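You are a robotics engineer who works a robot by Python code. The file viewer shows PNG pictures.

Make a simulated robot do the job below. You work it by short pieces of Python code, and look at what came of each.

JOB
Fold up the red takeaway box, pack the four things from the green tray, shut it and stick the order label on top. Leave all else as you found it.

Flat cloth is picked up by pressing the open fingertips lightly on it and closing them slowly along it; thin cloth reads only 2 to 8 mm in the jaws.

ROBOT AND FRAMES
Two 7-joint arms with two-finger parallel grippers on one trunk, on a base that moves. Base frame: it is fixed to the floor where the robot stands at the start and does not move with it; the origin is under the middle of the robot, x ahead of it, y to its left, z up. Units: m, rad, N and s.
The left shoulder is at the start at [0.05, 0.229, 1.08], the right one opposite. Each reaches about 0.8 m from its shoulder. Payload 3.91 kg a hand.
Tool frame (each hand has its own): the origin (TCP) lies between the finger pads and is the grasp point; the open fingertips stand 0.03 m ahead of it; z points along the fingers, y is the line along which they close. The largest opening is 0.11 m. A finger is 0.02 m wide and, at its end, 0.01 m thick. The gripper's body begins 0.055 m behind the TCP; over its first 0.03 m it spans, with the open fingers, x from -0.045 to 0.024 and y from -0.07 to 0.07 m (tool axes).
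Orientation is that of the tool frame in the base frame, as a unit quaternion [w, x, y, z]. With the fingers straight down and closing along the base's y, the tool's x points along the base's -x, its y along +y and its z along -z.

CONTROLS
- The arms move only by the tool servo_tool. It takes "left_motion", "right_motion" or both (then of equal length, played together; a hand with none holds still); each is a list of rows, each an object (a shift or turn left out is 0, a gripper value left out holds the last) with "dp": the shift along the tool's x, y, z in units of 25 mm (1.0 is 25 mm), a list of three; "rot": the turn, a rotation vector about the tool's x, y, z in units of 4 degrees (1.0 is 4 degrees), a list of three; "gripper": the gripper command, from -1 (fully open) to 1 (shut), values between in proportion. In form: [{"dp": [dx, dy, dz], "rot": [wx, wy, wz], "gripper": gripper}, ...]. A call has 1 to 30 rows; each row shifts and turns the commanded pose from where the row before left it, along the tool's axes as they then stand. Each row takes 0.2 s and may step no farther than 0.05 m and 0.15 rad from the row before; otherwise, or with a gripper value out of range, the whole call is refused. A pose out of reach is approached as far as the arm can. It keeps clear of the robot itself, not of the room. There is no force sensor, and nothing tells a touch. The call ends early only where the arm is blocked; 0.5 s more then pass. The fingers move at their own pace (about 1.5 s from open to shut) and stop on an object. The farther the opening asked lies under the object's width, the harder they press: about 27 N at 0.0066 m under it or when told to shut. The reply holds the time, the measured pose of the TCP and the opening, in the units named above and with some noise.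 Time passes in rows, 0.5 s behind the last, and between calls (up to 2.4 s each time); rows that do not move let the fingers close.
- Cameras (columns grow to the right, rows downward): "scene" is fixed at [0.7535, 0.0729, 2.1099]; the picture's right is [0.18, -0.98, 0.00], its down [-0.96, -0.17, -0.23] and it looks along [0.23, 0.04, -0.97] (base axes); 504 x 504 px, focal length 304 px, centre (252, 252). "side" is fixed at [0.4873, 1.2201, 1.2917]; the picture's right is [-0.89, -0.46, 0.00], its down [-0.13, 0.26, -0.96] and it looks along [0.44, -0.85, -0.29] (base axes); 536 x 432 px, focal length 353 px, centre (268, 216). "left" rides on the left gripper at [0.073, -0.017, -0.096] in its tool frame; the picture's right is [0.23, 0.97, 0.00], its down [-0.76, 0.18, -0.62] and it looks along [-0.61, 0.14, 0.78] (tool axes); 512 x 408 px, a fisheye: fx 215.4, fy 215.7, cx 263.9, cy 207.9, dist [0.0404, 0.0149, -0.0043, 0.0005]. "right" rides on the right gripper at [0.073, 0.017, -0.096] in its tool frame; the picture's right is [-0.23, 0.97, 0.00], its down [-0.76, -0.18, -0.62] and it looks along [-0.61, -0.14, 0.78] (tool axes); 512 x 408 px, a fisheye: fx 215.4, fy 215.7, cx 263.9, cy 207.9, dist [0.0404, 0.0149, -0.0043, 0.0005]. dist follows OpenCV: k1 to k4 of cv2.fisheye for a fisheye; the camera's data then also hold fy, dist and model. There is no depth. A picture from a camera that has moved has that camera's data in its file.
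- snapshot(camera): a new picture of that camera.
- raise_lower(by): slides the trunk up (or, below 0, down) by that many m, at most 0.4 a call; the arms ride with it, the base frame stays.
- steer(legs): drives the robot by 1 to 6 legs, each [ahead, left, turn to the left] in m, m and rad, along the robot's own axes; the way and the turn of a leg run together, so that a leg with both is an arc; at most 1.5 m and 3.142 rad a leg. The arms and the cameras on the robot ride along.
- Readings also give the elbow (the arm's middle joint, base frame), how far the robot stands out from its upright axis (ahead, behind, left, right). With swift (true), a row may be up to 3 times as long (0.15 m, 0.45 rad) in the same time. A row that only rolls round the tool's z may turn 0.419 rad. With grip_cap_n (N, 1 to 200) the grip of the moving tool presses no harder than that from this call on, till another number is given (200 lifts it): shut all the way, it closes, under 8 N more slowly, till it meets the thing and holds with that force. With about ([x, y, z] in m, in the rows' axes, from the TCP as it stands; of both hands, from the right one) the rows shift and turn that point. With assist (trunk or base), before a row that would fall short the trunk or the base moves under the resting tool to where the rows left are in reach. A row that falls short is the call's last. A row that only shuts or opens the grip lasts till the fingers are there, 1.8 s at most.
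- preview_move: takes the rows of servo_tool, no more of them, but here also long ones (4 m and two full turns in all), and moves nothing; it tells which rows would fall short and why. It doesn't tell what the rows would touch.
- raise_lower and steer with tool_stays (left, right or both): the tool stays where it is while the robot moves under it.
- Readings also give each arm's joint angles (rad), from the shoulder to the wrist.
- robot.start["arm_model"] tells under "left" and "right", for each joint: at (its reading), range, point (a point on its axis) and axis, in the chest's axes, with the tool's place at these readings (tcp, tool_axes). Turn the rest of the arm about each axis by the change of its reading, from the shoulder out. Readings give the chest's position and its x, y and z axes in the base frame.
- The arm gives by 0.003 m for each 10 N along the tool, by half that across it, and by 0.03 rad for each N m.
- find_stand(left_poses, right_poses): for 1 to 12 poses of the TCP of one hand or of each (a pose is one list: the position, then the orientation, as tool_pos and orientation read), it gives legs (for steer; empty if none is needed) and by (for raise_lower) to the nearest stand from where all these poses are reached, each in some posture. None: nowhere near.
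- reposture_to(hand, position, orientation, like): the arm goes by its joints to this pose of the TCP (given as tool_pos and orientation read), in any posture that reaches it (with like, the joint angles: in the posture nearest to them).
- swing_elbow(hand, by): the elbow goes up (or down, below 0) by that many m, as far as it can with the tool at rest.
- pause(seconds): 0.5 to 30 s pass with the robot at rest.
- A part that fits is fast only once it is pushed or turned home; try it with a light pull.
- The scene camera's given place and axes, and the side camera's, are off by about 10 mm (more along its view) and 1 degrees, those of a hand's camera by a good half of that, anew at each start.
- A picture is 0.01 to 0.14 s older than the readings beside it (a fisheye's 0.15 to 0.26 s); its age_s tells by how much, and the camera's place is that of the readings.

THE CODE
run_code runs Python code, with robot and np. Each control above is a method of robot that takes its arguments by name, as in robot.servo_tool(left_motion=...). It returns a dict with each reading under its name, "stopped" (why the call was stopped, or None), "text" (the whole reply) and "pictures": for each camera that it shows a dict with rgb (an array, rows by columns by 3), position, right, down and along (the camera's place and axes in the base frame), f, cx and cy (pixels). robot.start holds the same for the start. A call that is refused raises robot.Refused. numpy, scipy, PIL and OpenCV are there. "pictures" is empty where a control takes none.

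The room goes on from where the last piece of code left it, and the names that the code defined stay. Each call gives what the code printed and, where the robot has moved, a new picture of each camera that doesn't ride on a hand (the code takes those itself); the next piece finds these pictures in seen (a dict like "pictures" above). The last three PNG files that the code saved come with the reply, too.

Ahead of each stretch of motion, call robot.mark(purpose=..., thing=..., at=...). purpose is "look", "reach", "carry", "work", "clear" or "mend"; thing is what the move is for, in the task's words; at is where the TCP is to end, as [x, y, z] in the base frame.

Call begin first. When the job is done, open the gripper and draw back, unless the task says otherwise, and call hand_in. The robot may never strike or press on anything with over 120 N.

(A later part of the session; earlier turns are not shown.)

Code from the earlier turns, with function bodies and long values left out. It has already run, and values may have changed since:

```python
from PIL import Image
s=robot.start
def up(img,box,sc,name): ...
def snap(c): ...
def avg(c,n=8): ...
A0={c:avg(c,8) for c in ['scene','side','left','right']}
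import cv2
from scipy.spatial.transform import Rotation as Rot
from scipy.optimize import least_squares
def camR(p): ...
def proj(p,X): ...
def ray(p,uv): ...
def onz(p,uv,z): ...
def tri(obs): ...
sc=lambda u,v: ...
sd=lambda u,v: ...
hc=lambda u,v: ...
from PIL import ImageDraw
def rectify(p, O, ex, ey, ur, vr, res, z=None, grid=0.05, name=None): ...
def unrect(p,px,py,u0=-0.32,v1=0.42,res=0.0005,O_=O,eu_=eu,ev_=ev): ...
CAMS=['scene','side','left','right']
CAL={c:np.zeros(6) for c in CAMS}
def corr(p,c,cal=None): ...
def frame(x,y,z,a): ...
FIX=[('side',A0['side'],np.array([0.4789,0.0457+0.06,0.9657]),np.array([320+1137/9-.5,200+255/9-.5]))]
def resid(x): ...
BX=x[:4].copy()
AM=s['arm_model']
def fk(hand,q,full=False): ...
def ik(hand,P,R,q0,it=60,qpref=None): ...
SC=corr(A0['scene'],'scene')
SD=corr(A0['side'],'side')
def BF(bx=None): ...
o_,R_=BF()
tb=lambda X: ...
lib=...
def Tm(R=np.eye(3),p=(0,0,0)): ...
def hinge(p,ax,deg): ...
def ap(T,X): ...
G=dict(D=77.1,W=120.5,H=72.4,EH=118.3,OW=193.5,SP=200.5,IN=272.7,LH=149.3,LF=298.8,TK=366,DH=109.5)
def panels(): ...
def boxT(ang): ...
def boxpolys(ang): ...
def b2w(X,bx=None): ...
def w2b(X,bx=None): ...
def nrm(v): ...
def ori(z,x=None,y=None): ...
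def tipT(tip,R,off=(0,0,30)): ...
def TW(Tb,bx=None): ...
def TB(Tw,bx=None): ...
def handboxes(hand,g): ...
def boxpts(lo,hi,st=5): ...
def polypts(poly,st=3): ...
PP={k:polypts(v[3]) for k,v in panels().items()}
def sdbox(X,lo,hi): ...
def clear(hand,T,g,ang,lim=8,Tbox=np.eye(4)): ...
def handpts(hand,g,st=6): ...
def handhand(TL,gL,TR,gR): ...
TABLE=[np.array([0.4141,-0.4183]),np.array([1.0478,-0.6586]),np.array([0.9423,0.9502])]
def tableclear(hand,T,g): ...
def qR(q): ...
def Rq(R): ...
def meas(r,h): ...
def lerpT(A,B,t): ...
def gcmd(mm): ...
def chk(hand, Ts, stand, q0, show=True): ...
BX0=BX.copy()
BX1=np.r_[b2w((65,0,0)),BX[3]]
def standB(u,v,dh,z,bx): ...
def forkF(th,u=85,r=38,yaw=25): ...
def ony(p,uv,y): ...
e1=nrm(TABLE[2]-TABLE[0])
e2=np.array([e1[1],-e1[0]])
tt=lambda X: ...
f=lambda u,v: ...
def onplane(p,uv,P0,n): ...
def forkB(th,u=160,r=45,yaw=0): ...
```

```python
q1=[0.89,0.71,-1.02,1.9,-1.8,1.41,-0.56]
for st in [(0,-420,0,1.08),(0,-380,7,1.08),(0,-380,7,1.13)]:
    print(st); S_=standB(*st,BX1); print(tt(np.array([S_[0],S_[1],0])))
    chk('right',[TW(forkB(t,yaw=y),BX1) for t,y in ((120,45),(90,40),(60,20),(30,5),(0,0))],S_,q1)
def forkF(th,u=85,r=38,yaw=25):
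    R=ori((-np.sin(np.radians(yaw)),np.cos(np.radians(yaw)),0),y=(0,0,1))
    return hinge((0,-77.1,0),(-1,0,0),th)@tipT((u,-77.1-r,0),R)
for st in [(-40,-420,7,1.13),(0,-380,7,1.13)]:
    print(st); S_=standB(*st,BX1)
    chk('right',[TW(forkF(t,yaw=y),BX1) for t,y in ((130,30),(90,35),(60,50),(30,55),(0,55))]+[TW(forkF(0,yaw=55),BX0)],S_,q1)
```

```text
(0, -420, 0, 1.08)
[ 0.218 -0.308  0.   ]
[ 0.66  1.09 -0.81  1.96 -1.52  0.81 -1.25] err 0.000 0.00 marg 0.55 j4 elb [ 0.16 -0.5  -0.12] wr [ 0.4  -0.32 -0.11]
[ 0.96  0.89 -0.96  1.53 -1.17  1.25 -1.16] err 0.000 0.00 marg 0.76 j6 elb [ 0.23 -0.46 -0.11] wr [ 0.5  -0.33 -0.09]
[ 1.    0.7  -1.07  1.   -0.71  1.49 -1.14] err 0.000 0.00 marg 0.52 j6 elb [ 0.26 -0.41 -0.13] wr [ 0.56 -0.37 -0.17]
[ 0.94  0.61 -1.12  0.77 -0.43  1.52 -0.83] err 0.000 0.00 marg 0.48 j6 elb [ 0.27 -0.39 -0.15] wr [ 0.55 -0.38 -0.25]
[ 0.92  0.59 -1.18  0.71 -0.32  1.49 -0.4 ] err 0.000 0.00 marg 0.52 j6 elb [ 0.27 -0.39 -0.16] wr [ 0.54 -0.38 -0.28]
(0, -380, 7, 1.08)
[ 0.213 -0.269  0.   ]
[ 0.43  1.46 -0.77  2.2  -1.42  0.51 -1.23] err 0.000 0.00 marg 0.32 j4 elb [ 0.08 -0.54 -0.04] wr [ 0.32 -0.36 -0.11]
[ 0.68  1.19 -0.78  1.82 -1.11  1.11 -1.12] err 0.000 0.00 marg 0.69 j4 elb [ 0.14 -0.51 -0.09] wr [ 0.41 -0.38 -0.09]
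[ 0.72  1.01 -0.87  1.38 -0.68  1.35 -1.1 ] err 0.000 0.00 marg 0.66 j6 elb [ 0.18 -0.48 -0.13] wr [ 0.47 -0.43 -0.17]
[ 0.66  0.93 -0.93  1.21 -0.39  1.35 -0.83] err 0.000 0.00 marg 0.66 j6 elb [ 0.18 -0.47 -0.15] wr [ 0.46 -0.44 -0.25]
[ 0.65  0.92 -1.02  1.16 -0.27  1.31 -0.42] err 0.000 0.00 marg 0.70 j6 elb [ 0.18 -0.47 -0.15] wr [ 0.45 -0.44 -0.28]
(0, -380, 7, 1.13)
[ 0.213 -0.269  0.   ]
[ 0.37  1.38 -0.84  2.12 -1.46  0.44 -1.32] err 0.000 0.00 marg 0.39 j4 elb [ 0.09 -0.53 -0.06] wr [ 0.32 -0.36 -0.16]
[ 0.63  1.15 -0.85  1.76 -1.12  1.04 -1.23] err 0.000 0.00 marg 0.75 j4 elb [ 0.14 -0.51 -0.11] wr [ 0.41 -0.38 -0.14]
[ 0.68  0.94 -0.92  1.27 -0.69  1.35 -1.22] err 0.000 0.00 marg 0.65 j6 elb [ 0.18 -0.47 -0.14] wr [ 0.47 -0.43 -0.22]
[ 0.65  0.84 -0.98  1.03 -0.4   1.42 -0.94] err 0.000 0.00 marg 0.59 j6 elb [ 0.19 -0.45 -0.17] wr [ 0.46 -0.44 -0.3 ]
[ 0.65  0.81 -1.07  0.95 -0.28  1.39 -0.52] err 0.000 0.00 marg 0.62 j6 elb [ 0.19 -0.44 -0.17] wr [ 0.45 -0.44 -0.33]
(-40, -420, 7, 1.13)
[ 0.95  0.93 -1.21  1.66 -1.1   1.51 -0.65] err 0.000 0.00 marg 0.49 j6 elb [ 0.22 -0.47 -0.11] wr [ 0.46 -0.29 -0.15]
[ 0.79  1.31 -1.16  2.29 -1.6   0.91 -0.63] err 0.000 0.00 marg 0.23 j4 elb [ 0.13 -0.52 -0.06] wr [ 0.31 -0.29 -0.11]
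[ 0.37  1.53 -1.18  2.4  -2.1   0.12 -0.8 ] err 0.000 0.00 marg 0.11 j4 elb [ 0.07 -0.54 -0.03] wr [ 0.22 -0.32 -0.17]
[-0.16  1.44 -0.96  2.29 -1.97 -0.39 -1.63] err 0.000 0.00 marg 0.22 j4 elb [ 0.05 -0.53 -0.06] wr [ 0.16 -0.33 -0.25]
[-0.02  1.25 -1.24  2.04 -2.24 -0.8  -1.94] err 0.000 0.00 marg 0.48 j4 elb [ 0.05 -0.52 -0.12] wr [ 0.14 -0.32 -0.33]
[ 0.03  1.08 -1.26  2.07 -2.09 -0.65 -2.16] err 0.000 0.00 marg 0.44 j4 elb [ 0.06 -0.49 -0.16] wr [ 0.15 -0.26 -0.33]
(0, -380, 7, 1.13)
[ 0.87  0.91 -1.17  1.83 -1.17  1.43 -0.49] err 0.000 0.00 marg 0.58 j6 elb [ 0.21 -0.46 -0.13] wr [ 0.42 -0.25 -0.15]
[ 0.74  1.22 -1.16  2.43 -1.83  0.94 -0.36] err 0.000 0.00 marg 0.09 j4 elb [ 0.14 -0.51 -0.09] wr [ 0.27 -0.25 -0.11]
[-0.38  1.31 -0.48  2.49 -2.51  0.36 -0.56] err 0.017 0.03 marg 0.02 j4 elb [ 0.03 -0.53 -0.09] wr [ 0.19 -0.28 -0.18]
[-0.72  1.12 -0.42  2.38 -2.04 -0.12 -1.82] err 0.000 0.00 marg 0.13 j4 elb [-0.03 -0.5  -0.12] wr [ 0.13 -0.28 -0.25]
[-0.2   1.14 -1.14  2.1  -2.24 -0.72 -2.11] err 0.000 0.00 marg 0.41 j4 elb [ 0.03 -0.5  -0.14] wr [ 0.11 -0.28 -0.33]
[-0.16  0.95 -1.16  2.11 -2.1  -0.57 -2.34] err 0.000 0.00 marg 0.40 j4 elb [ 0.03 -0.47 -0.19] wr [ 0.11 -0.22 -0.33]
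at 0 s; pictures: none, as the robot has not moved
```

```python
ST=standB(-10,-430,5,1.08,BX1); print(ST)
def holdpose(u,v,lean,az,roll,g=0):
    # az: direction in which the wrist leans (deg from +u), roll: camera side
    l=np.radians(lean);A=np.radians(az); z=-np.array([np.sin(l)*np.cos(A),np.sin(l)*np.sin(A),np.cos(l)])
    R=ori(z,x=(np.cos(np.radians(roll)),np.sin(np.radians(roll)),0))
    T=tipT((u,v,0),R); lo=ap(T,handpts('left',g))[:,2].min(); T[2,3]-=lo; return T
def minclear(hand,T,g,angs,skip=('base',)):
    m=1e9;w=None
    Ti=np.linalg.inv(T); HB=handboxes(hand,g)
    for X,nm in angs:
        Y=ap(Ti,X)
        for n,(lo,hi) in HB.items():
            d=sdbox(Y,lo,hi).min()
            if d<m: m=d;w=(nm,n)
    return m,w
def cloud(ang,keys_,st=3):
    BT=boxT(ang); return np.vstack([ap(BT[k],PP[k][::st]) for k in keys_])
angs=[(cloud({'F':t},['F','eFL']),'F%d'%t) for t in (90,110,130)]+[(cloud({'B':t},['B','eBL','lid','dL','tuck']),'B%d'%t) for t in (100,110,120)]+[(cloud({},['oL','iL']),'side')]
res=[]
for u in (-60,-95):
  for v in (-15,5):
    for lean in (25,35,45,55):
      for az in (180,200,220,240):
        for roll in (180,225,270,315):
            T=holdpose(u,v,lean,az,roll); res.append((minclear('left',T,0,angs),u,v,lean,az,roll))
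res.sort(key=lambda r:-r[0][0])
for r_ in res[:14]: print(r_)
```

```text
(np.float64(0.20080821256430104), np.float64(-0.09067413572237232), np.float64(-0.4035493450069054), 1.08)
((np.float64(-0.23066807381751175), ('B120', 'mot')), -95, -15, 55, 180, 225)
((np.float64(-0.784709363195077), ('B120', 'body')), -95, 5, 55, 180, 225)
((np.float64(-1.4801253371590946), ('F130', 'body')), -95, 5, 35, 220, 270)
((np.float64(-4.486155000623171), ('F90', 'body')), -95, 5, 35, 220, 225)
((np.float64(-4.552593203183747), ('F130', 'body')), -95, 5, 45, 200, 270)
((np.float64(-4.930946491767514), ('F130', 'body')), -95, 5, 55, 200, 225)
((np.float64(-5.2480041103957475), ('F130', 'F-')), -95, -15, 35, 200, 270)
((np.float64(-5.2481274232528605), ('B120', 'mot')), -95, 5, 45, 200, 225)
((np.float64(-5.348429519379721), ('F130', 'body')), -60, 5, 35, 220, 270)
((np.float64(-6.093535256039047), ('F130', 'body')), -60, -15, 55, 180, 270)
((np.float64(-6.302997203624734), ('F130', 'F-')), -95, -15, 25, 220, 225)
((np.float64(-6.5270429850223906), ('F90', 'cam')), -60, -15, 55, 180, 225)
((np.float64(-6.558807265031401), ('F130', 'body')), -60, 5, 55, 200, 225)
((np.float64(-6.636225728832258), ('F130', 'F+')), -95, -15, 35, 240, 225)
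at 0 s; pictures: none, as the robot has not moved
```

```python
lib2=r'''
CMD={};GR={'left':110.,'right':110.};LAST={}
def camtool(h):
    p=s['pictures'][h]; T=meas(s,h); return np.linalg.inv(T)@Tm(camR(p),p['position'])
CT={h:camtool(h) for h in('left','right')}
def ortho(R): U,_,V=np.linalg.svd(R); return U@V
def avg(c,n=6):
    ims=[snap(c) for i in range(n)]
    p=dict(ims[-1]); p['rgb']=np.clip(np.mean([i['rgb'].astype(float) for i in ims],0)+.5,0,255).astype(np.uint8)
    p['position']=np.mean([i['position'] for i in ims],0); R=ortho(np.mean([camR(i) for i in ims],0)); p['right'],p['down'],p['along']=R.T
    p['name']=c
    return p
def sync(r,hands=('left','right')):
    for h in hands: CMD[h]=meas(r,h)
def dist2(A,B): return np.linalg.norm(A[:3,3]-B[:3,3])*1000,np.degrees(np.linalg.norm(Rot.from_matrix(A[:3,:3].T@B[:3,:3]).as_rotvec()))
def plan(T0,g0,keys,mm=30,deg=7,rnd=0.0,ease=True,n=None):
    # keys: list of (Tworld, opening or None[, speed factor]); returns list of (T,g)
    Ts=[T0];gs=[g0];cs=[0.]
    for k in keys:
        T=k[0]; g=gs[-1] if k[1] is None else k[1]; sp=k[2] if len(k)>2 else 1
        A=Ts[-1];ga=gs[-1]; d,a_=dist2(A,T); c=max(d/mm,a_/deg,abs(g-ga)/16,1e-3)/sp; m=max(2,int(c*10)); c0=cs[-1]
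        for i in range(1,m+1): Ts.append(lerpT(A,T,i/m)); gs.append(ga+(g-ga)*i/m); cs.append(c0+c*i/m)
    cs=np.array(cs); tot=cs[-1]
    def at(c):
        c=min(max(c,0),tot); i=min(np.searchsorted(cs,c,side='right')-1,len(cs)-2); t=(c-cs[i])/(cs[i+1]-cs[i])
        return lerpT(Ts[i],Ts[i+1],t),gs[i]*(1-t)+gs[i+1]*t
    N=n or int(np.ceil(tot+(1.5 if ease else 0))); w=np.ones(N)
    if ease and N>=4: w[0]=0.45;w[1]=0.85;w[-2]=0.8;w[-1]=0.4
    cc=np.cumsum(w)/w.sum()*tot; out=[]
    for c in cc:
        T,g=at(c); r=min(rnd,c,tot-c)
        if r>0:
            S=[at(c+x)[0] for x in np.linspace(-r,r,7)]
            T=Tm(ortho(np.mean([x[:3,:3] for x in S],0)),np.mean([x[:3,3] for x in S],0))
        out.append((T,g))
    return out
def rows(T0,g0,seq):
    R=[];A=T0;gp=g0
    for T,g in seq:
        row={'dp':(A[:3,:3].T@(T[:3,3]-A[:3,3])/0.025).tolist(),'rot':(Rot.from_matrix(A[:3,:3].T@T[:3,:3]).as_rotvec()/np.radians(4)).tolist()}
        if abs(g-gp)>1e-6: row['gripper']=gcmd(g)
        R.append(row);A=T;gp=g
    return R
def rep(r):
    LAST['r']=r
    print('t=%.1f'%r['time_s'],'stopped:',r['stopped'],'chest',r['chest position'])
    for h in('left','right'):
        T=meas(r,h); e=TB(T)[:3,3]-TB(CMD[h])[:3,3]
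        print(h,'tcpB',np.round(TB(T)[:3,3],1),'err',np.round(e,1),'%.1fdeg'%dist2(T,CMD[h])[1],'open %.1f'%(r[h+'_opening']*1000),np.round(r[h+'_joint angles'],2))
def go(left=None,right=None,purpose=None,thing=None,who=None,preview=False,**kw):
    seq={h:list(v) for h,v in(('left',left),('right',right)) if v}
    N=max(len(v) for v in seq.values())
    for h in seq: seq[h]+=[seq[h][-1]]*(N-len(seq[h]))
    if preview:
        st=int(np.ceil(N/30)); idx=list(range(N-1,-1,-st))[::-1]
        r=robot.preview_move(**{h+'_motion':rows(CMD[h],GR[h],[v[i] for i in idx]) for h,v in seq.items()}); print(N,'rows;',r['text']); return r
    if purpose:
        h=who or list(seq)[-1]; robot.mark(purpose=purpose,thing=thing,at=np.round(seq[h][-1][0][:3,3],4).tolist())
    for i in range(0,N,30):
        r=robot.servo_tool(**{h+'_motion':rows(CMD[h],GR[h],v[i:i+30]) for h,v in seq.items()},**kw)
        for h,v in seq.items(): CMD[h],GR[h]=v[min(i+29,N-1)]
        if r['stopped']: print(r['text']); break
    rep(r); return r
def P_(h,keys,**kw): return plan(CMD[h],GR[h],[(TW(k[0]),)+tuple(k[1:]) for k in keys],**kw)
def cont(seq,keys,**kw): return seq+plan(seq[-1][0],seq[-1][1],[(TW(k[0]),)+tuple(k[1:]) for k in keys],**kw)
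def wait(h,n,seq=None): return ([(CMD[h],GR[h])]*n) if seq is None else seq+[seq[-1]]*n
def draw(p,ang=None,box=None,sc=2.2,hands=(),extra=(),bx=None,Tbox=np.eye(4),only=None,gain=1):
    q=corr(p,p['name']); im=Image.fromarray(np.clip(p['rgb']*float(gain),0,255).astype(np.uint8)); box=box or (0,0,im.width,im.height)
    im=im.crop(box); im=im.resize((int(im.width*sc),int(im.height*sc)),Image.BICUBIC); d=ImageDraw.Draw(im)
    def line(X,col,close=True):
        X=np.array(X,float); Y=np.vstack([np.linspace(a,b,12) for a,b in zip(X,np.roll(X,-1,0))][:None if close else -1])
        uv=(proj(q,b2w(Y,bx))+.5-np.array(box[:2]))*sc
        d.line([tuple(x) for x in uv],fill=col,width=1)
    if ang is not None:
        for k,X in boxpolys(ang).items():
            if only is None or k in only: line(ap(Tbox,X),(0,255,255) if k[0] in 'bFBol' else (255,255,0))
    for X in extra: line(X,(0,255,0))
    return im
def side_by(ims,name):
    W=sum(i.width for i in ims);H=max(i.height for i in ims); I=Image.new('RGB',(W,H)); x=0
    for i in ims: I.paste(i,(x,0)); x+=i.width
    I.save(name)
def look(n=5): return {c:avg(c,n) for c in CAMS}
'''
exec(lib2); open('lib2.py','w').write(lib2)
th=ST[2]; V=np.array([[np.sin(th),-(1-np.cos(th))],[1-np.cos(th),np.sin(th)]])/th
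leg=np.linalg.solve(V,np.array(ST[:2])); print(leg,th)
Rs=Rot.from_euler('z',th).as_matrix()
robot.mark(purpose='reach',thing='red takeaway box',at=(Rs@np.array(s['right_tool_pos'])+np.array([ST[0],ST[1],0])).round(3).tolist())
r=robot.steer(legs=[[float(leg[0]),float(leg[1]),float(th)]]); print(r['text']); sync(r); rep(r)
A1=look()
for c in('left','right'): draw(A1[c],{}).save(c+'.png')
draw(A1['scene'],{},(230,250,430,450),5).save('a.png')
```

```text
[ 0.2164 -0.0489] -0.4035493450069054
time_s: 1.9
left_tool_pos: [0.6531, -0.2313, 0.9964]
left_orientation: [0.0, 0.198, 0.98, 0.0]
left_opening: 0.11
left_joint angles: [1.67, 0.316, -1.368, 1.477, -1.497, 1.812, -1.962]
left_elbow: [0.6355, 0.0568, 1.1139]
right_tool_pos: [0.4127, -0.5017, 1.0195]
right_orientation: [0.0, 0.198, 0.98, 0.0]
right_opening: 0.1099
right_joint angles: [1.478, 1.159, -1.0, 2.084, -1.353, 2.011, -2.18]
right_elbow: [0.1741, -0.6275, 1.0793]
trunk travel left (down, up): [-0.3, 0.203]
robot x, y, heading: [0.194, -0.0859, -0.4]
stands out: [0.524, 0.295, 0.372, 0.576]
chest position: [0.1952, -0.0885, 1.0801]
chest axes: [[0.9222, -0.3867, -0.0001], [0.3867, 0.9222, -0.0001], [0.0001, 0.0, 1.0]]
t=1.9 stopped: None chest [0.1952, -0.0885, 1.0801]
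left tcpB [-34.2  35.2 195.5] err [0. 0. 0.] 0.0deg open 110.0 [ 1.67  0.32 -1.37  1.48 -1.5   1.81 -1.96]
right tcpB [317.6 -49.4 218.6] err [0. 0. 0.] 0.0deg open 109.9 [ 1.48  1.16 -1.    2.08 -1.35  2.01 -2.18]
at 2 s; pictures: scene, side, left.png, right.png, a.png
```

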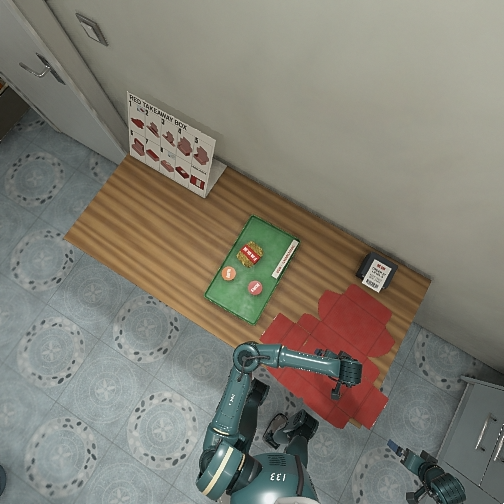

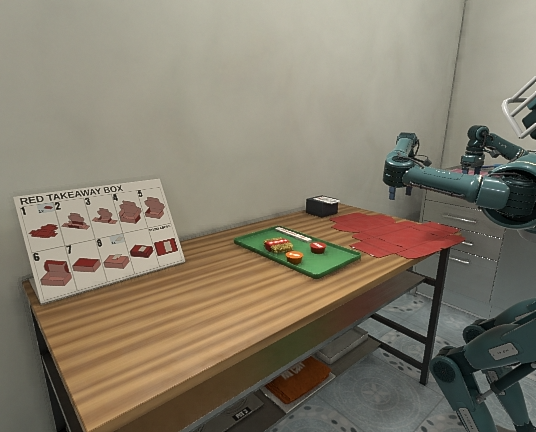

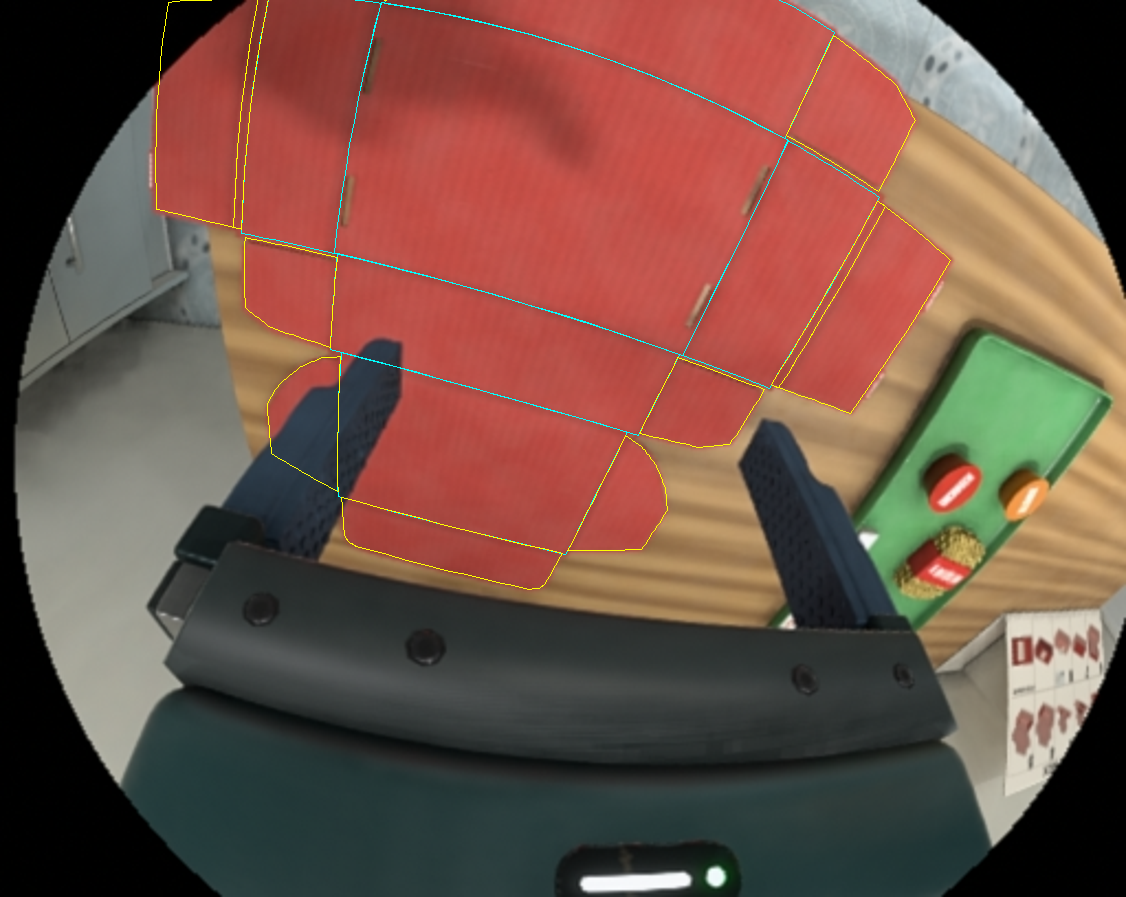

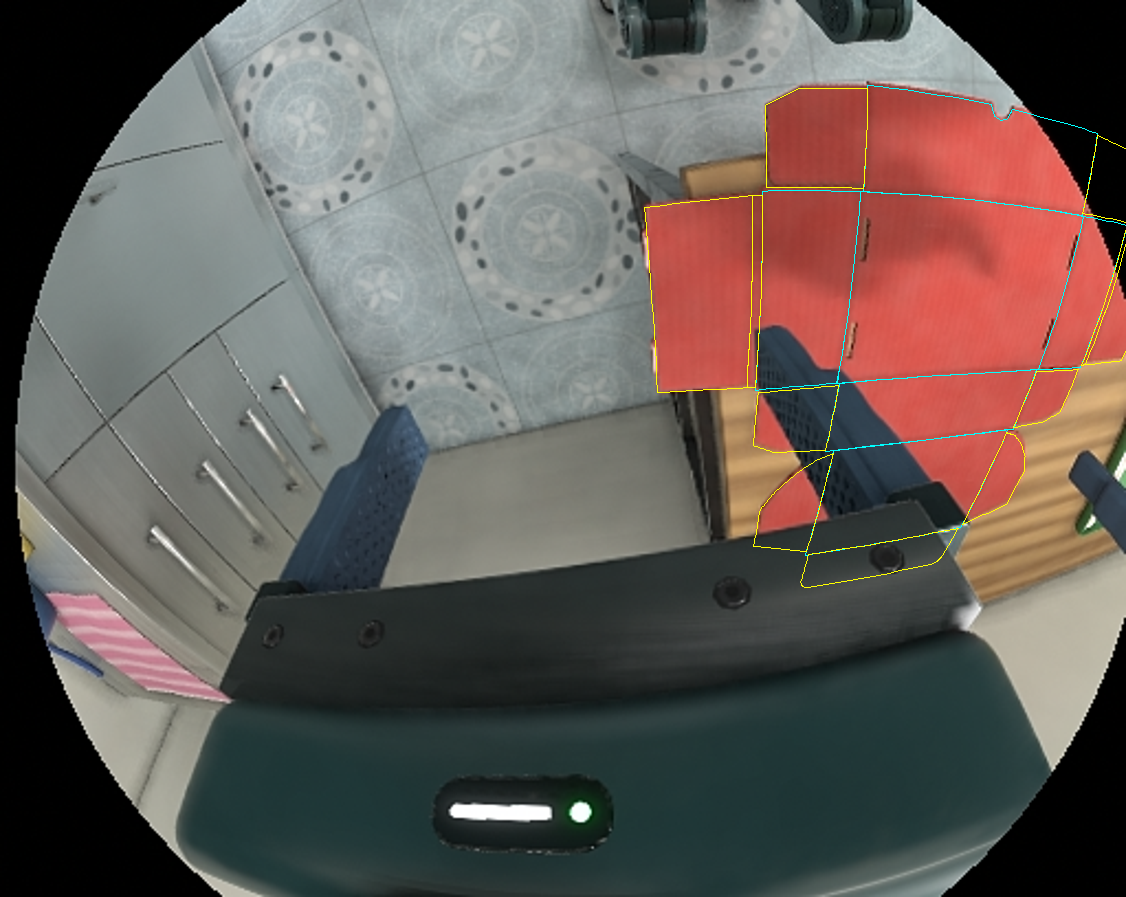

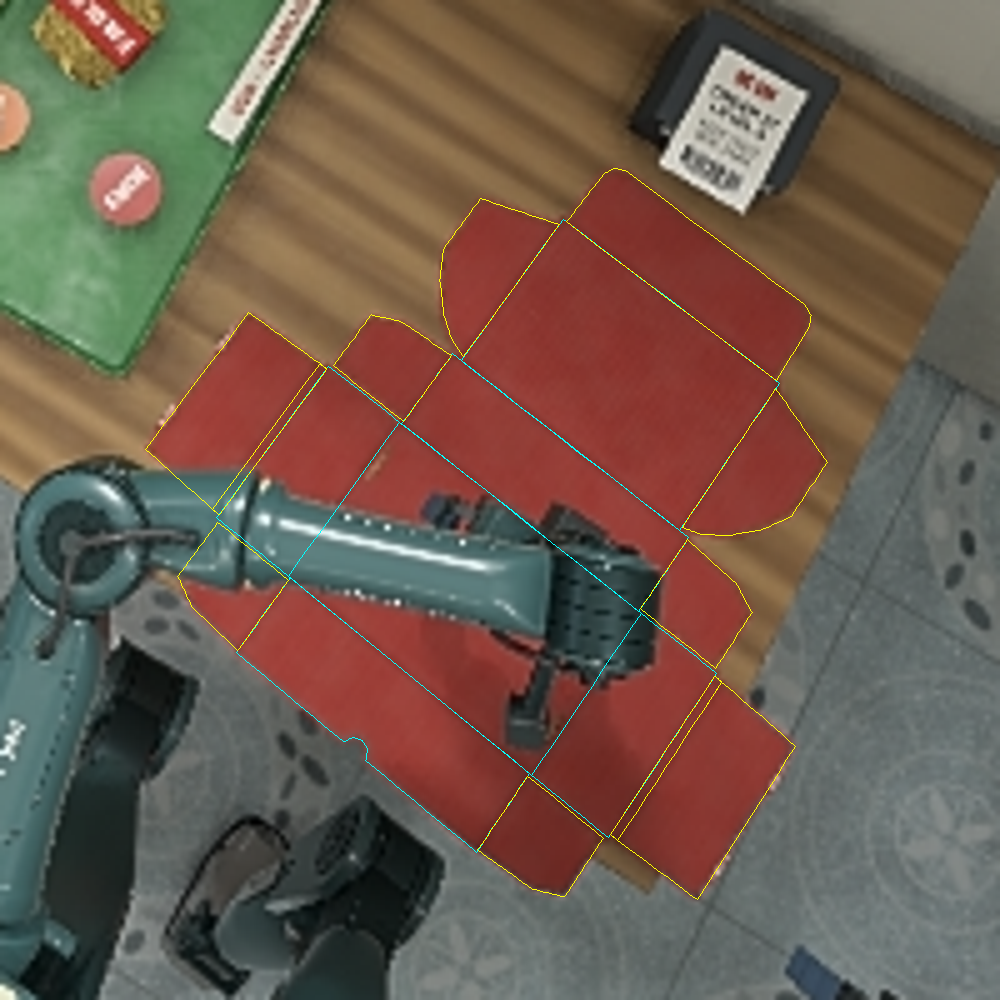

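```python
from scipy.ndimage import map_coordinates
print(np.array([snap('left')['position'] for i in range(4)]))
for c in CAMS: A0[c]['name']=c
lib3=r'''
def outline(st=6,skip=()):
    P=panels(); out=[]
    polys={k:np.array(v[3],np.float32) for k,v in P.items()}
    for k,poly in polys.items():
        if k in skip: continue
        for a,b in zip(poly,np.roll(poly,-1,0)):
            L=np.linalg.norm(b-a)
            if L<15: continue
            t=(b-a)/L; n=np.array([t[1],-t[0]])
            if cv2.pointPolygonTest(poly,tuple(map(float,(a+b)/2+n*1.0)),False)>0: n=-n
            for d in np.arange(4,L-3.9,st):
                x=a+t*d
                if k[0]=='i' and abs(n[0])>.9 and 24<abs(x[1])<56: continue
                hin=any(cv2.pointPolygonTest(q,tuple(map(float,x+n*0.7)),False)>=0 for kk,q in polys.items() if kk!=k)
                out.append((k,np.r_[x,0],np.r_[t,0],np.r_[n,0],hin))
    return out
OUT=outline()
def isred(c): return (c[...,0]>1.9*c[...,1])&(c[...,0]>1.7*c[...,2])&(c[...,0]>45)&(c[...,2]>0.72*c[...,1])
def edges(p,ang,bx=None,rng=3.0,Tbox=np.eye(4),only=None):
    q=corr(p,p['name']); BT=boxT(ang); img=p['rgb'].astype(float); res=[]; ss=np.arange(-rng-2.5,rng+2.51,0.25)
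    for k,x,t,n,hin in OUT:
        if (hin and k not in('F','B','base') and not ang) or (only and k not in only): continue
        X=b2w(ap(Tbox@BT[k],np.array([x,x+t,x+n])),bx); uv=proj(q,X)
        if not(8<uv[0,0]<img.shape[1]-8 and 8<uv[0,1]<img.shape[0]-8): continue
        if q.get('model')=='fisheye' and np.hypot(uv[0,0]-q['cx'],uv[0,1]-q['cy'])>246: continue
        tt_=nrm(uv[1]-uv[0]); nn=np.array([tt_[1],-tt_[0]]); nn*=np.sign(nn@(uv[2]-uv[0]))
        pts=uv[0]+ss[:,None]*nn
        col=np.stack([map_coordinates(img[...,c],[pts[:,1],pts[:,0]],order=1) for c in range(3)],1)
        a=col[:4].mean(0);b=col[-4:].mean(0)
        if not isred(a) or b[1]/b[0]<0.62 or (b[2]>1.25*b[0]) or b.max()<60: continue
        w=col[:,1]-col[:,0]*a[1]/a[0]; w=w/(w[-4:].mean()+1e-6)
        i=np.argmax(w>0.5)
        if i<4 or i>len(ss)-6 or w[i:].min()<0.45 or not isred(col[max(0,i-8)]): continue
        s0=ss[i-1]+0.25*(0.5-w[i-1])/(w[i]-w[i-1])
        res.append((k,x,uv[0]+s0*nn,nn))
    return res
def eres(p,E,ang,bx,cal=None,Tbox=np.eye(4)):
    if not E: return np.zeros(0)
    BT=boxT(ang); X=np.array([(Tbox@BT[k]@np.r_[x,1])[:3] for k,x,_,_ in E])
    uv=proj(corr(p,p['name'],cal),b2w(X,bx))
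    return ((uv-np.array([e[2] for e in E]))*np.array([e[3] for e in E])).sum(1)
'''
exec(lib3); open('lib3.py','w').write(lib3)
views=[A0[c] for c in CAMS]+[A1[c] for c in CAMS]
def bundle(views,bx):
    for it in range(2):
        EE=[edges(p,{},bx) for p in views]; print([len(e) for e in EE])
        def rs(x):
            cal={c:x[4+6*i:10+6*i] for i,c in enumerate(CAMS)}; r=[]; sc_=x[28]; bias=x[29:33]
            for p,E in zip(views,EE):
                E2=[(k,xx*(1+sc_),a_,b_) for k,xx,a_,b_ in E]
                r+=list((eres(p,E2,{},x[:4],cal[p['name']])+bias[CAMS.index(p['name'])])/0.8)
            for c,p,X,uv in FIX: r+=list((proj(corr(p,c,cal[c]),X)[0]-uv)/0.7)
            for c in CAMS:
                sp=np.array([.007,.007,.015]) if c in('scene','side') else np.array([.004,.004,.006]); sr=0.012 if c in('scene','side') else 0.008
                r+=list(cal[c][:3]/sp)+list(cal[c][3:]/sr)
            r+=[sc_/0.02]+list(bias/0.3)
            return np.array(r)
        S=least_squares(rs,np.r_[bx,np.concatenate([CAL[c] for c in CAMS]),0,np.zeros(4)],loss='soft_l1',f_scale=0.6,x_scale=0.01)
        x=S.x; bx=x[:4]
        for i,c in enumerate(CAMS): CAL[c]=x[4+6*i:10+6*i]
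    print(bx,np.degrees(bx[3]),'scale',x[28],'bias',x[29:],'rms',np.sqrt(np.mean(S.fun**2))*.8,'sd',np.sqrt(np.diag(np.linalg.inv(S.jac.T@S.jac)))[:10])
    for c in CAMS: print(c,CAL[c])
    return bx
BX=bundle(views,BX)
```

```text
[[ 0.5801 -0.2197  1.0931]
 [ 0.5801 -0.2197  1.0931]
 [ 0.5801 -0.2197  1.0931]
 [ 0.5801 -0.2197  1.0931]]
[270, 189, 130, 74, 256, 189, 192, 142]
[271, 184, 126, 73, 258, 186, 191, 143]
[ 0.6066 -0.2448  0.7996 -0.4893] -28.032408330728973 scale 0.0025392494050939076 bias [0.0906 0.415  0.6773 0.1091] rms 0.6055872647829177 sd [0.0023 0.0029 0.0025 0.0034 0.0082 0.0052 0.006  0.0036 0.0055 0.0037]
scene [ 0.0072  0.0009 -0.0027 -0.0184 -0.0046  0.0029]
side [-0.0035 -0.0067 -0.0076 -0.0031 -0.0002 -0.0089]
left [ 0.0016 -0.004   0.0043 -0.0067  0.0027 -0.0094]
right [ 0.0009  0.0016  0.0018 -0.0063  0.0012  0.0044]
at 2 s; pictures: none, as the robot has not moved
```

```python
BX0=BX.copy()
Rdown=ori((0,0,-1),x=(0,-1,0))
gF=forkF(0,u=92,r=44,yaw=45); gF[2,3]-=0.8
back=lambda T,d:T@Tm(p=(0,0,-d))
pre=back(gF,48)
print(clear('right',gF,40,{},lim=25),tableclear('right',gF,40),clear('right',pre,40,{},lim=25))
cur=TB(CMD['right'])
mid=lerpT(cur,pre,0.55); mid[:3,3]=(235,-185,95)
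sR=P_('right',[(mid,70),(back(pre,12),45),(pre,40)],mm=35,deg=9,rnd=1.5)
sL=P_('left',[(tipT((25,5,45),Rdown),110)],n=len(sR))
for T,g in sR: print(np.round(TB(T)[:3,3]),clear('right',TB(T),g,{},lim=25),tableclear('right',TB(T),g),handhand(TB(sL[-1][0]),110,TB(T),g))
r=go(left=sL,right=sR,preview=True)
def stand_now():
    r=LAST['r']; c=r['chest position']; ax=r['chest axes'][0]; return (c[0],c[1],np.arctan2(ax[1],ax[0]),c[2])
_=chk('right',[x[0] for x in sR[::2]],stand_now(),LAST['r']['right_joint angles'])
```

```text
{'F': 'f+:19', 'eFR': 'F+:19'} 8.0 {'F': 'f+:21', 'eFR': 'f+:19'}
[312. -60. 211.] {} 185.8 156
[300. -79. 193.] {} 173.5 150
[ 287. -101.  173.] {} 153.8 147
[ 273. -123.  153.] {} 126.4 147
[ 260. -145.  132.] {} 104.0 152
[ 246. -164.  112.] {} 90.3 152
[ 232. -177.   92.] {} 84.0 153
[ 216. -184.   73.] {} 78.2 154
[ 201. -185.   54.] {} 70.4 154
[ 185. -185.   35.] {'eFR': 'f-:18'} 63.6 157
[ 169. -184.   16.] {'eFR': 'f-:17'} 57.8 161
[ 156. -183.    2.] {'eFR': 'f-:23'} 53.4 158
[ 147. -176.   -1.] {'F': 'f+:21', 'eFR': 'f+:19'} 45.8 150
13 rows; right hand would fall short: row 4, 5, 6, 7, 8, 9, 10, 11, 12, 13 (row 4: joint 4 at its end (1 is at the shoulder); short by 0.005 m and 0.017 rad; no clear posture reaches the last pose from here; it does with the base 0.071 m ahead and 0.071 to the left; it does with the tool turned by [-0.105, 0.349, 0.367] rad about the base axes; with assist the robot looks for a place from which the rows are in reach)
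[ 1.77  1.26 -1.36  2.14 -1.28  1.8  -2.18] err 0.000 0.00 marg 0.20 j6 elb [ 0.16 -0.52  0.03] wr [ 0.35 -0.3   0.12]
[ 1.61  1.5  -1.3   2.4  -1.29  1.45 -2.07] err 0.000 0.00 marg 0.11 j4 elb [ 0.09 -0.54  0.01] wr [ 0.28 -0.32  0.07]
[ 1.37  1.84 -1.36  2.49 -1.4   0.93 -2.09] err 0.068 0.16 marg 0.02 j4 elb [-0.01 -0.53  0.02] wr [ 0.24 -0.36  0.01]
[ 0.97  2.09 -1.58  2.49 -1.58  0.24 -2.28] err 0.148 0.30 marg 0.02 j4 elb [-0.06 -0.51  0.08] wr [ 0.17 -0.41 -0.08]
[ 0.52  1.71 -1.67  2.49 -1.34 -0.42 -2.81] err 0.084 0.18 marg 0.02 j4 elb [ 0.04 -0.54  0.02] wr [ 0.13 -0.34 -0.19]
[ 0.18  1.32 -1.53  2.43 -1.65 -0.75 -2.66] err 0.000 0.00 marg 0.08 j4 elb [ 0.07 -0.52 -0.09] wr [ 0.1  -0.26 -0.24]
[ 0.    1.14 -1.36  2.3  -1.78 -0.79 -2.57] err 0.000 0.00 marg 0.22 j4 elb [ 0.05 -0.5  -0.15] wr [ 0.1  -0.24 -0.28]
at 2 s; pictures: scene, side
```

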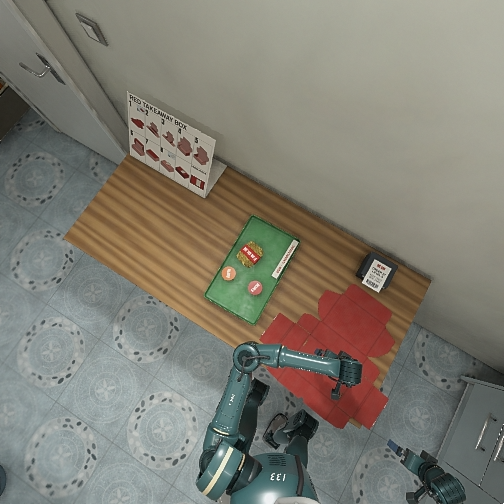

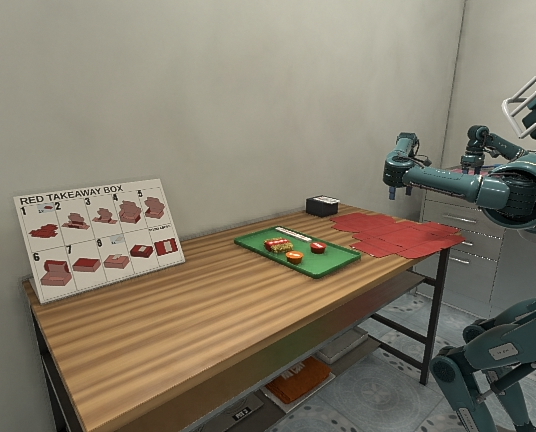

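```python
WR=Tm(p=(0,0,-0.19)); WRi=np.linalg.inv(WR)
def PW(h,keys,T0=None,g0=None,**kw):
    T0=CMD[h] if T0 is None else T0; g0=GR[h] if g0 is None else g0
    sq=plan(T0@WR,g0,[(TW(k[0])@WR,)+tuple(k[1:]) for k in keys],**kw)
    return [(T@WRi,g) for T,g in sq]
gF=forkF(0,u=100,r=46,yaw=58); gF[2,3]-=0.8
pre=back(gF,0); pre[:3,3]+=(25,-48,0)
print(clear('right',gF,40,{},lim=25),tableclear('right',gF,40),clear('right',pre,40,{},lim=25))
mid=lerpT(cur,pre,0.6); mid[:3,3]=np.array([385,-200,175])+190*mid[:3,2]
p2=pre.copy(); p2[:3,3]+=(22,-12,6)
sR=PW('right',[(mid,70),(p2,45),(pre,40)],mm=38,deg=9,rnd=1.5)
sL=P_('left',[(tipT((25,5,45),Rdown),110)],n=len(sR))
for T,g in sR: print(np.round(TB(T)[:3,3]),clear('right',TB(T),g,{},lim=25),tableclear('right',TB(T),g),handhand(TB(sL[-1][0]),110,TB(T),g))
r=go(left=sL,right=sR,preview=True)
sh=Tm(p=(65,0,0))
full=cont(sR,[(gF,None),(sh@gF,None)]+[(sh@forkF(t,u=100,r=46,yaw=58-t*0.12),None) for t in range(10,131,10)],mm=40,deg=12)
r=go(right=full,preview=True)
_=chk('right',[x[0] for x in full[::2]],stand_now(),LAST['r']['right_joint angles'])
```

```text
{'F': 'f+:19', 'eFR': 'body:11'} 9.4 {'eFR': 'f+:25'}
[312. -56. 207.] {} 181.8 154
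[300. -67. 184.] {} 163.3 146
[288. -79. 160.] {} 144.5 138
[276. -90. 138.] {} 114.0 132
[ 266. -101.  119.] {} 87.3 130
[ 257. -112.  102.] {} 65.4 132
[ 250. -122.   87.] {} 47.6 136
[ 242. -132.   73.] {} 37.8 141
[ 232. -142.   61.] {} 38.3 145
[ 220. -152.   50.] {'eFR': 'f-:24'} 42.8 149
[ 206. -162.   39.] {'eFR': 'f-:11'} 47.8 152
[ 193. -172.   29.] {'eFR': 'f-:12'} 54.3 158
[ 183. -182.   19.] {'eFR': 'f-:19'} 61.3 165
[ 172. -189.   10.] {} 65.9 170
[ 162. -193.    3.] {} 67.8 172
[ 150. -187.   -1.] {'eFR': 'f+:25'} 60.0 163
16 rows; right hand would fall short: row 8, 9, 10, 13, 14, 15, 16 (row 8: joint 4 at its end (1 is at the shoulder); short by 0.02 m and 0.122 rad; no clear posture reaches the last pose from here; it does with the base 0.071 m ahead and 0.071 to the left; it does with the tool turned by [-0.087, 0.157, 0.192] rad about the base axes; with assist the robot looks for a place from which the rows are in reach)
32 rows; right hand would fall short: row 4, 5, 6, 7, 8, 9, 10, 11, 12, 13, 14, 15, 16 (row 4: joint 4 at its end (1 is at the shoulder); short by 0.02 m and 0.122 rad; another posture of the arm reaches the last pose; with assist the robot looks for a place from which the rows are in reach)
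[ 1.78  1.25 -1.39  2.13 -1.29  1.8  -2.19] err 0.000 0.00 marg 0.20 j6 elb [ 0.16 -0.52  0.03] wr [ 0.35 -0.3   0.12]
[ 1.61  1.41 -1.36  2.3  -1.32  1.49 -2.14] err 0.000 0.00 marg 0.21 j4 elb [ 0.12 -0.53  0.01] wr [ 0.32 -0.31  0.06]
[ 1.36  1.58 -1.34  2.44 -1.39  1.09 -2.15] err 0.000 0.00 marg 0.07 j4 elb [ 0.07 -0.54  0.  ] wr [ 0.28 -0.33  0.  ]
[ 1.11  1.73 -1.4   2.49 -1.43  0.65 -2.27] err 0.012 0.03 marg 0.02 j4 elb [ 0.03 -0.54  0.02] wr [ 0.24 -0.34 -0.06]
[ 1.01  1.76 -1.64  2.49 -1.29  0.24 -2.58] err 0.021 0.04 marg 0.02 j4 elb [ 0.02 -0.54  0.02] wr [ 0.21 -0.35 -0.12]
[ 0.79  1.65 -1.76  2.49 -2.04 -0.2  -2.  ] err 0.004 0.01 marg 0.02 j4 elb [ 0.04 -0.54  0.  ] wr [ 0.17 -0.33 -0.17]
[ 0.38  1.46 -1.6   2.4  -1.98 -0.54 -2.22] err 0.000 0.00 marg 0.11 j4 elb [ 0.07 -0.54 -0.05] wr [ 0.14 -0.3  -0.23]
[ 0.16  1.29 -1.48  2.28 -2.08 -0.71 -2.21] err 0.000 0.00 marg 0.23 j4 elb [ 0.07 -0.52 -0.1 ] wr [ 0.12 -0.28 -0.28]
[ 0.12  1.2  -1.36  2.26 -2.03 -0.61 -2.22] err 0.000 0.00 marg 0.26 j4 elb [ 0.07 -0.51 -0.13] wr [ 0.14 -0.26 -0.28]
[ 0.2   1.24 -1.34  2.21 -2.08 -0.6  -2.06] err 0.000 0.00 marg 0.31 j4 elb [ 0.08 -0.52 -0.12] wr [ 0.17 -0.28 -0.28]
[ 0.19  1.41 -1.28  2.32 -1.97 -0.51 -1.88] err 0.000 0.00 marg 0.19 j4 elb [ 0.07 -0.53 -0.07] wr [ 0.17 -0.31 -0.24]
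[ 0.27  1.52 -1.16  2.47 -1.27 -0.2  -2.06] err 0.000 0.00 marg 0.04 j4 elb [ 0.07 -0.54 -0.03] wr [ 0.19 -0.31 -0.18]
[ 0.3   1.51 -0.85  2.48 -1.87  0.3  -0.88] err 0.000 0.00 marg 0.03 j4 elb [ 0.07 -0.54 -0.03] wr [ 0.24 -0.3  -0.12]
[ 0.51  1.32 -0.78  2.32 -1.42  0.79 -0.85] err 0.000 0.00 marg 0.20 j4 elb [ 0.11 -0.53 -0.07] wr [ 0.31 -0.3  -0.09]
[ 0.74  1.12 -0.88  2.04 -1.2   1.18 -0.71] err 0.000 0.00 marg 0.47 j4 elb [ 0.16 -0.5  -0.1 ] wr [ 0.38 -0.3  -0.09]
[ 0.94  0.98 -1.1   1.73 -0.99  1.4  -0.64] err 0.000 0.00 marg 0.61 j6 elb [ 0.21 -0.48 -0.1 ] wr [ 0.45 -0.3  -0.11]
at 2 s; pictures: scene, side
```

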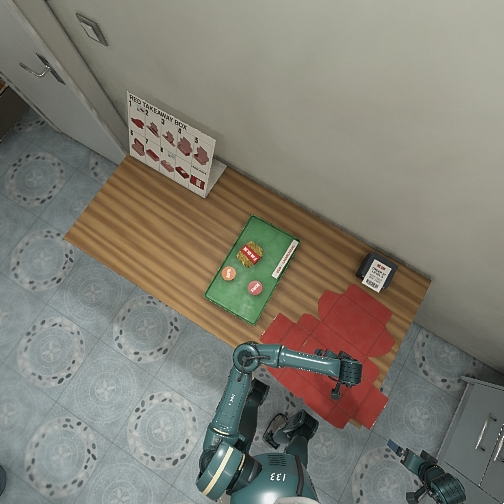

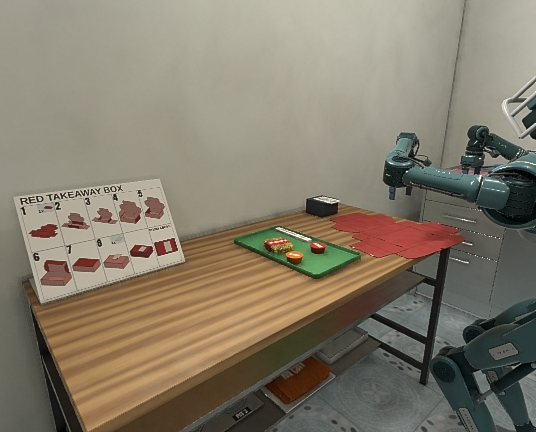

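```python
pl=lambda T:[float(v) for v in list(T[:3,3])+Rq(T[:3,:3])]
def fs(Ts,h='right'): return robot.find_stand(**{h+'_poses':[pl(TW(T)) for T in Ts]})['text'].replace('\n',' ')
for nme,T in dict(pre=pre,gF=gF,shF=sh@gF,f30=sh@forkF(30,u=100,r=46,yaw=55),f60=sh@forkF(60,u=100,r=46,yaw=52),B0=sh@forkB(0)).items(): print(nme,fs([T]))
for yaw in (65,75,90):
    T=forkF(0,u=105,r=48,yaw=yaw); print(yaw,fs([T]),fs([T@Tm(p=(40,0,-20))]),clear('right',T,30,{},lim=14),tableclear('right',T,30))
print(fs([pre,gF,sh@gF]+[sh@forkF(t,u=100,r=46,yaw=58-t*0.12) for t in (30,60,90,130)]))
print(fs([pre,gF,sh@gF,sh@forkB(0),sh@forkB(40,yaw=10)]+[sh@forkF(t,u=100,r=46,yaw=58-t*0.12) for t in (30,60,90,130)]))
```

```text
pre legs: [[0.0, 0.075, 0.0]] by: 0.0
gF legs: [] by: 0.0
shF legs: [] by: 0.0
f30 legs: [] by: 0.0
f60 legs: [] by: 0.0
B0 legs: [[0.075, 0.0, 0.0]] by: -0.1
65 legs: [] by: 0.0 legs: [[-0.075, 0.0, 0.0]] by: 0.0 {'eFR': 'body:6'} 11.2
75 legs: [] by: 0.0 legs: [] by: 0.0 {'eFR': 'body:0'} 10.5
90 legs: [] by: 0.0 legs: [] by: 0.0 {'eFR': 'body:-1', 'oR': 'mot:7', 'sR': 'mot:6', 'iR': 'mot:6'} -13.5
legs: [[0.0, 0.075, 0.0]] by: 0.0
legs: [[0.15, 0.15, 0.0]] by: -0.1
at 2 s; pictures: scene, side
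```

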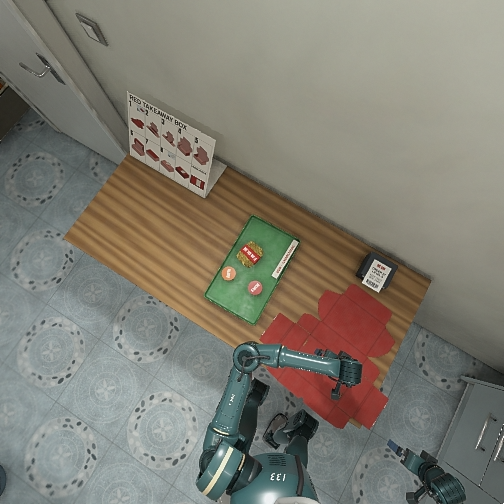

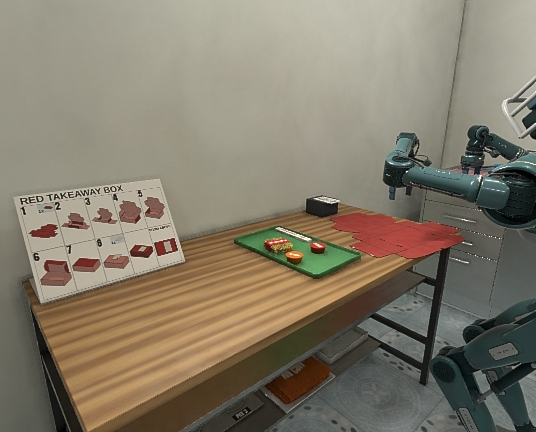

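```python
pre=tipT((198,-156,-0.8),forkF(0,yaw=62)[:3,:3])
mid=lerpT(cur,pre,0.6); mid[:3,3]=np.array([440,-165,175])+190*mid[:3,2]
p2=pre.copy(); p2[:3,3]+=(25,-4,8)
sR=PW('right',[(mid,80),(p2,50),(pre,44)],mm=38,deg=9,rnd=1.5)
sL=P_('left',[(tipT((25,5,45),Rdown),110)],n=len(sR))
for T,g in sR: print(np.round(TB(T)[:3,3]),clear('right',TB(T),g,{},lim=25),tableclear('right',TB(T),g),handhand(TB(sL[-1][0]),110,TB(T),g))
r=go(left=sL,right=sR,preview=True)
full=cont(sR,[(gF,None),(sh@gF,None)]+[(sh@forkF(t,u=100,r=46,yaw=58-t*0.12),None) for t in range(10,131,10)],mm=40,deg=12)
r=go(right=full,preview=True)
```

```text
[315. -55. 206.] {} 181.4 157
[309. -63. 182.] {} 162.4 152
[302. -72. 157.] {} 142.8 147
[297. -81. 134.] {} 123.3 145
[293. -88. 114.] {} 99.3 146
[291. -96.  97.] {} 80.3 150
[ 291. -103.   81.] {} 66.3 156
[ 287. -111.   68.] {} 53.5 161
[ 281. -121.   55.] {} 40.9 166
[ 272. -131.   44.] {} 32.7 171
[ 262. -143.   33.] {} 35.9 174
[ 255. -155.   22.] {} 44.9 182
[ 246. -165.   12.] {} 52.0 187
[ 238. -172.    4.] {} 57.1 191
[ 224. -170.   -1.] {} 53.4 182
15 rows; right hand would fall short: row 10, 11, 12, 13, 14, 15 (row 10: joint 3, 7 at its end (1 is at the shoulder); short by 0.003 m and 0.017 rad; another posture of the arm reaches the last pose; with assist the robot looks for a place from which the rows are in reach)
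32 rows; right hand would fall short: row 5, 6, 7, 8, 9, 10, 11, 12, 13, 14, 15, 16 (row 5: joint 3, 7 at its end (1 is at the shoulder); short by 0.003 m and 0.017 rad; another posture of the arm reaches the last pose; with assist the robot looks for a place from which the rows are in reach)
at 2 s; pictures: scene, side
```

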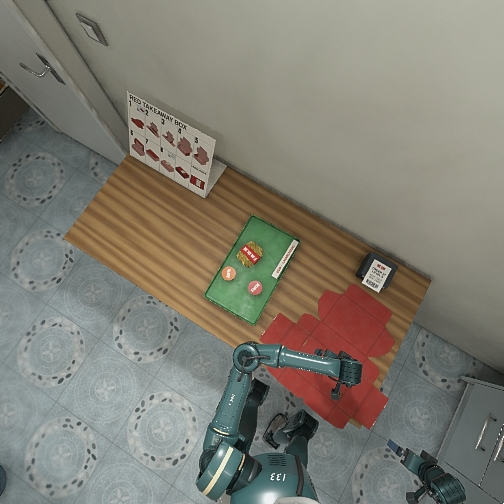

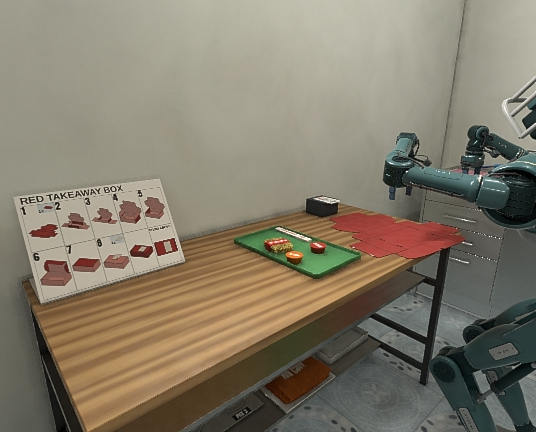

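```python
def chestT():
    r=LAST['r']; return Tm(ortho(np.array(r['chest axes']).T),r['chest position'])
def fkW(h,q): P,R=fk(h,q); return chestT()@Tm(ortho(R),P)
def ikW(h,Tw,q0,it=60):
    T=np.linalg.inv(chestT())@Tw; return ik(h,T[:3,3],T[:3,:3],q0,it)
def jpath(h,Tb,qseed,n=14,g=None,q0=None,T0=None,g0=None):
    q0=np.array(LAST['r'][h+'_joint angles']) if q0 is None else q0; T0=CMD[h] if T0 is None else T0; g0=GR[h] if g0 is None else g0
    q1,e1_,e2_,_=ikW(h,TW(Tb),qseed); g=g0 if g is None else g
    D0=np.linalg.inv(fkW(h,q0))@T0; D1=np.linalg.inv(fkW(h,q1))@TW(Tb)
    keys=[(fkW(h,q0+(q1-q0)*t)@lerpT(D0,D1,t),g0+(g-g0)*t) for t in np.linspace(0,1,13)[1:]]
    return keys,q1
gF=forkF(0,u=100,r=46,yaw=58); gF[2,3]-=0.8
for yaw,seed in ((58,[0.2,1.24,-1.34,2.21,-2.08,-0.6,-2.06]),(58,[-0.3,0.6,-0.5,2.1,-0.5,-0.4,-2.5]),(45,[-0.3,0.6,-0.5,2.1,-2,-0.3,-2.2]),(35,[-0.3,0.6,-0.5,2.1,-2,-0.3,-2.2])):
    g_=sh@forkF(0,u=100,r=46,yaw=yaw); pre=back(g_,0); pre[:3,3]+=(45,-40,0)
    keys,q1=jpath('right',pre,seed,g=44); print(yaw,np.round(q1,2))
    sR=plan(CMD['right'],GR['right'],keys,mm=35,deg=8)
    print([ (np.round(TB(T)[:3,3]).tolist(),clear('right',TB(T),g,{},lim=12,Tbox=sh)) for T,g in sR[::2]])
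    full=cont(sR,[(g_,None)]+[(sh@forkF(t,u=100,r=46,yaw=yaw),None) for t in range(10,131,10)],mm=40,deg=12)
    r=go(right=full,preview=True)
```

```text
58 [ 0.08  1.47 -1.38  2.19 -2.3  -0.86 -1.87]
[([311.0, -44.0, 207.0], {}), ([286.0, -20.0, 154.0], {}), ([261.0, 0.0, 94.0], {}), ([241.0, 4.0, 31.0], {'oR': 'f-:7', 'sR': 'f-:2', 'iR': 'f-:-4'}), ([228.0, -22.0, -14.0], {'base': 'f+:-4', 'oR': 'f+:-4', 'sR': 'body:1', 'iR': 'body:-23'}), ([223.0, -76.0, -29.0], {'base': 'f+:2', 'F': 'f+:6', 'eFR': 'body:-4', 'oR': 'f+:-5', 'iR': 'mot:-2'}), ([228.0, -142.0, -16.0], {'F': 'f+:11', 'eFR': 'f+:3'}), ([235.0, -179.0, 0.0], {})]
29 rows; right hand would fall short: row 22, 23, 24, 25, 26, 27, 28, 29 (row 22: joint 5 at its end (1 is at the shoulder); short by 0.009 m and 0.157 rad; another posture of the arm reaches the last pose; with assist the robot looks for a place from which the rows are in reach)
58 [-0.57 -0.28  0.68  2.19 -1.41  1.63 -2.98]
[([305.0, -50.0, 215.0], {}), ([255.0, -54.0, 194.0], {}), ([205.0, -65.0, 176.0], {}), ([165.0, -80.0, 163.0], {}), ([139.0, -93.0, 155.0], {}), ([128.0, -101.0, 147.0], {}), ([132.0, -105.0, 132.0], {}), ([150.0, -109.0, 106.0], {}), ([180.0, -124.0, 67.0], {'eFR': 'body:-7'}), ([214.0, -155.0, 25.0], {'F': 'f-:-0', 'eFR': 'f-:-3'}), ([235.0, -179.0, 0.0], {})]
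35 rows; right hand would fall short: row 10, 11, 12 (row 10: the arm would meet the robot's body; short by 0.055 m and 0.244 rad; another posture of the arm reaches the last pose; with assist the robot looks for a place from which the rows are in reach)
45 [-0.32  1.39 -1.07  2.26 -2.06 -0.91 -2.2 ]
[([310.0, -46.0, 208.0], {}), ([280.0, -30.0, 156.0], {}), ([248.0, -20.0, 99.0], {}), ([218.0, -22.0, 42.0], {'oR': 'f-:-4', 'sR': 'F-:3', 'iR': 'F-:5'}), ([199.0, -41.0, -3.0], {'base': 'f+:6', 'eFR': 'body:-0', 'oR': 'body:-0', 'sR': 'body:-5', 'iR': 'body:-16'}), ([195.0, -78.0, -26.0], {'base': 'f+:-5', 'F': 'f+:-2', 'eFR': 'body:-20', 'oR': 'body:3', 'sR': 'mot:-1', 'iR': 'mot:-5'}), ([204.0, -126.0, -25.0], {'F': 'f+:-4', 'eFR': 'f+:-3'}), ([226.0, -174.0, -6.0], {})]
30 rows; right hand would fall short: row 21, 22, 23, 24, 25, 26, 27, 28, 29, 30 (row 21: joint 4 at its end (1 is at the shoulder); short by 0.01 m and 0.14 rad; another posture of the arm reaches the last pose; with assist the robot looks for a place from which the rows are in reach)
35 [-0.44  1.28 -1.02  2.3  -1.92 -0.98 -2.42]
[([309.0, -47.0, 208.0], {}), ([274.0, -35.0, 157.0], {}), ([235.0, -29.0, 101.0], {}), ([197.0, -35.0, 47.0], {'oR': 'f-:-5'}), ([171.0, -54.0, 6.0], {'eFR': 'body:-12', 'oR': 'body:-12', 'sR': 'body:-10', 'iR': 'body:-6'}), ([164.0, -84.0, -15.0], {'base': 'f+:3', 'F': 'f+:3', 'eFR': 'body:-24', 'oR': 'mot:-1', 'sR': 'mot:7', 'iR': 'mot:10'}), ([175.0, -120.0, -20.0], {'F': 'f+:1', 'eFR': 'mot:-10'}), ([203.0, -161.0, -11.0], {'F': 'f+:11', 'eFR': 'f+:11'}), ([227.0, -188.0, 0.0], {})]
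31 rows; right hand would fall short: row 9, 10, 11, 12, 13, 14, 15, 16 (row 9: the arm would meet the robot's body; short by 0.033 m and 0.157 rad; another posture of the arm reaches the last pose; with assist the robot looks for a place from which the rows are in reach)
at 2 s; pictures: scene, side
```

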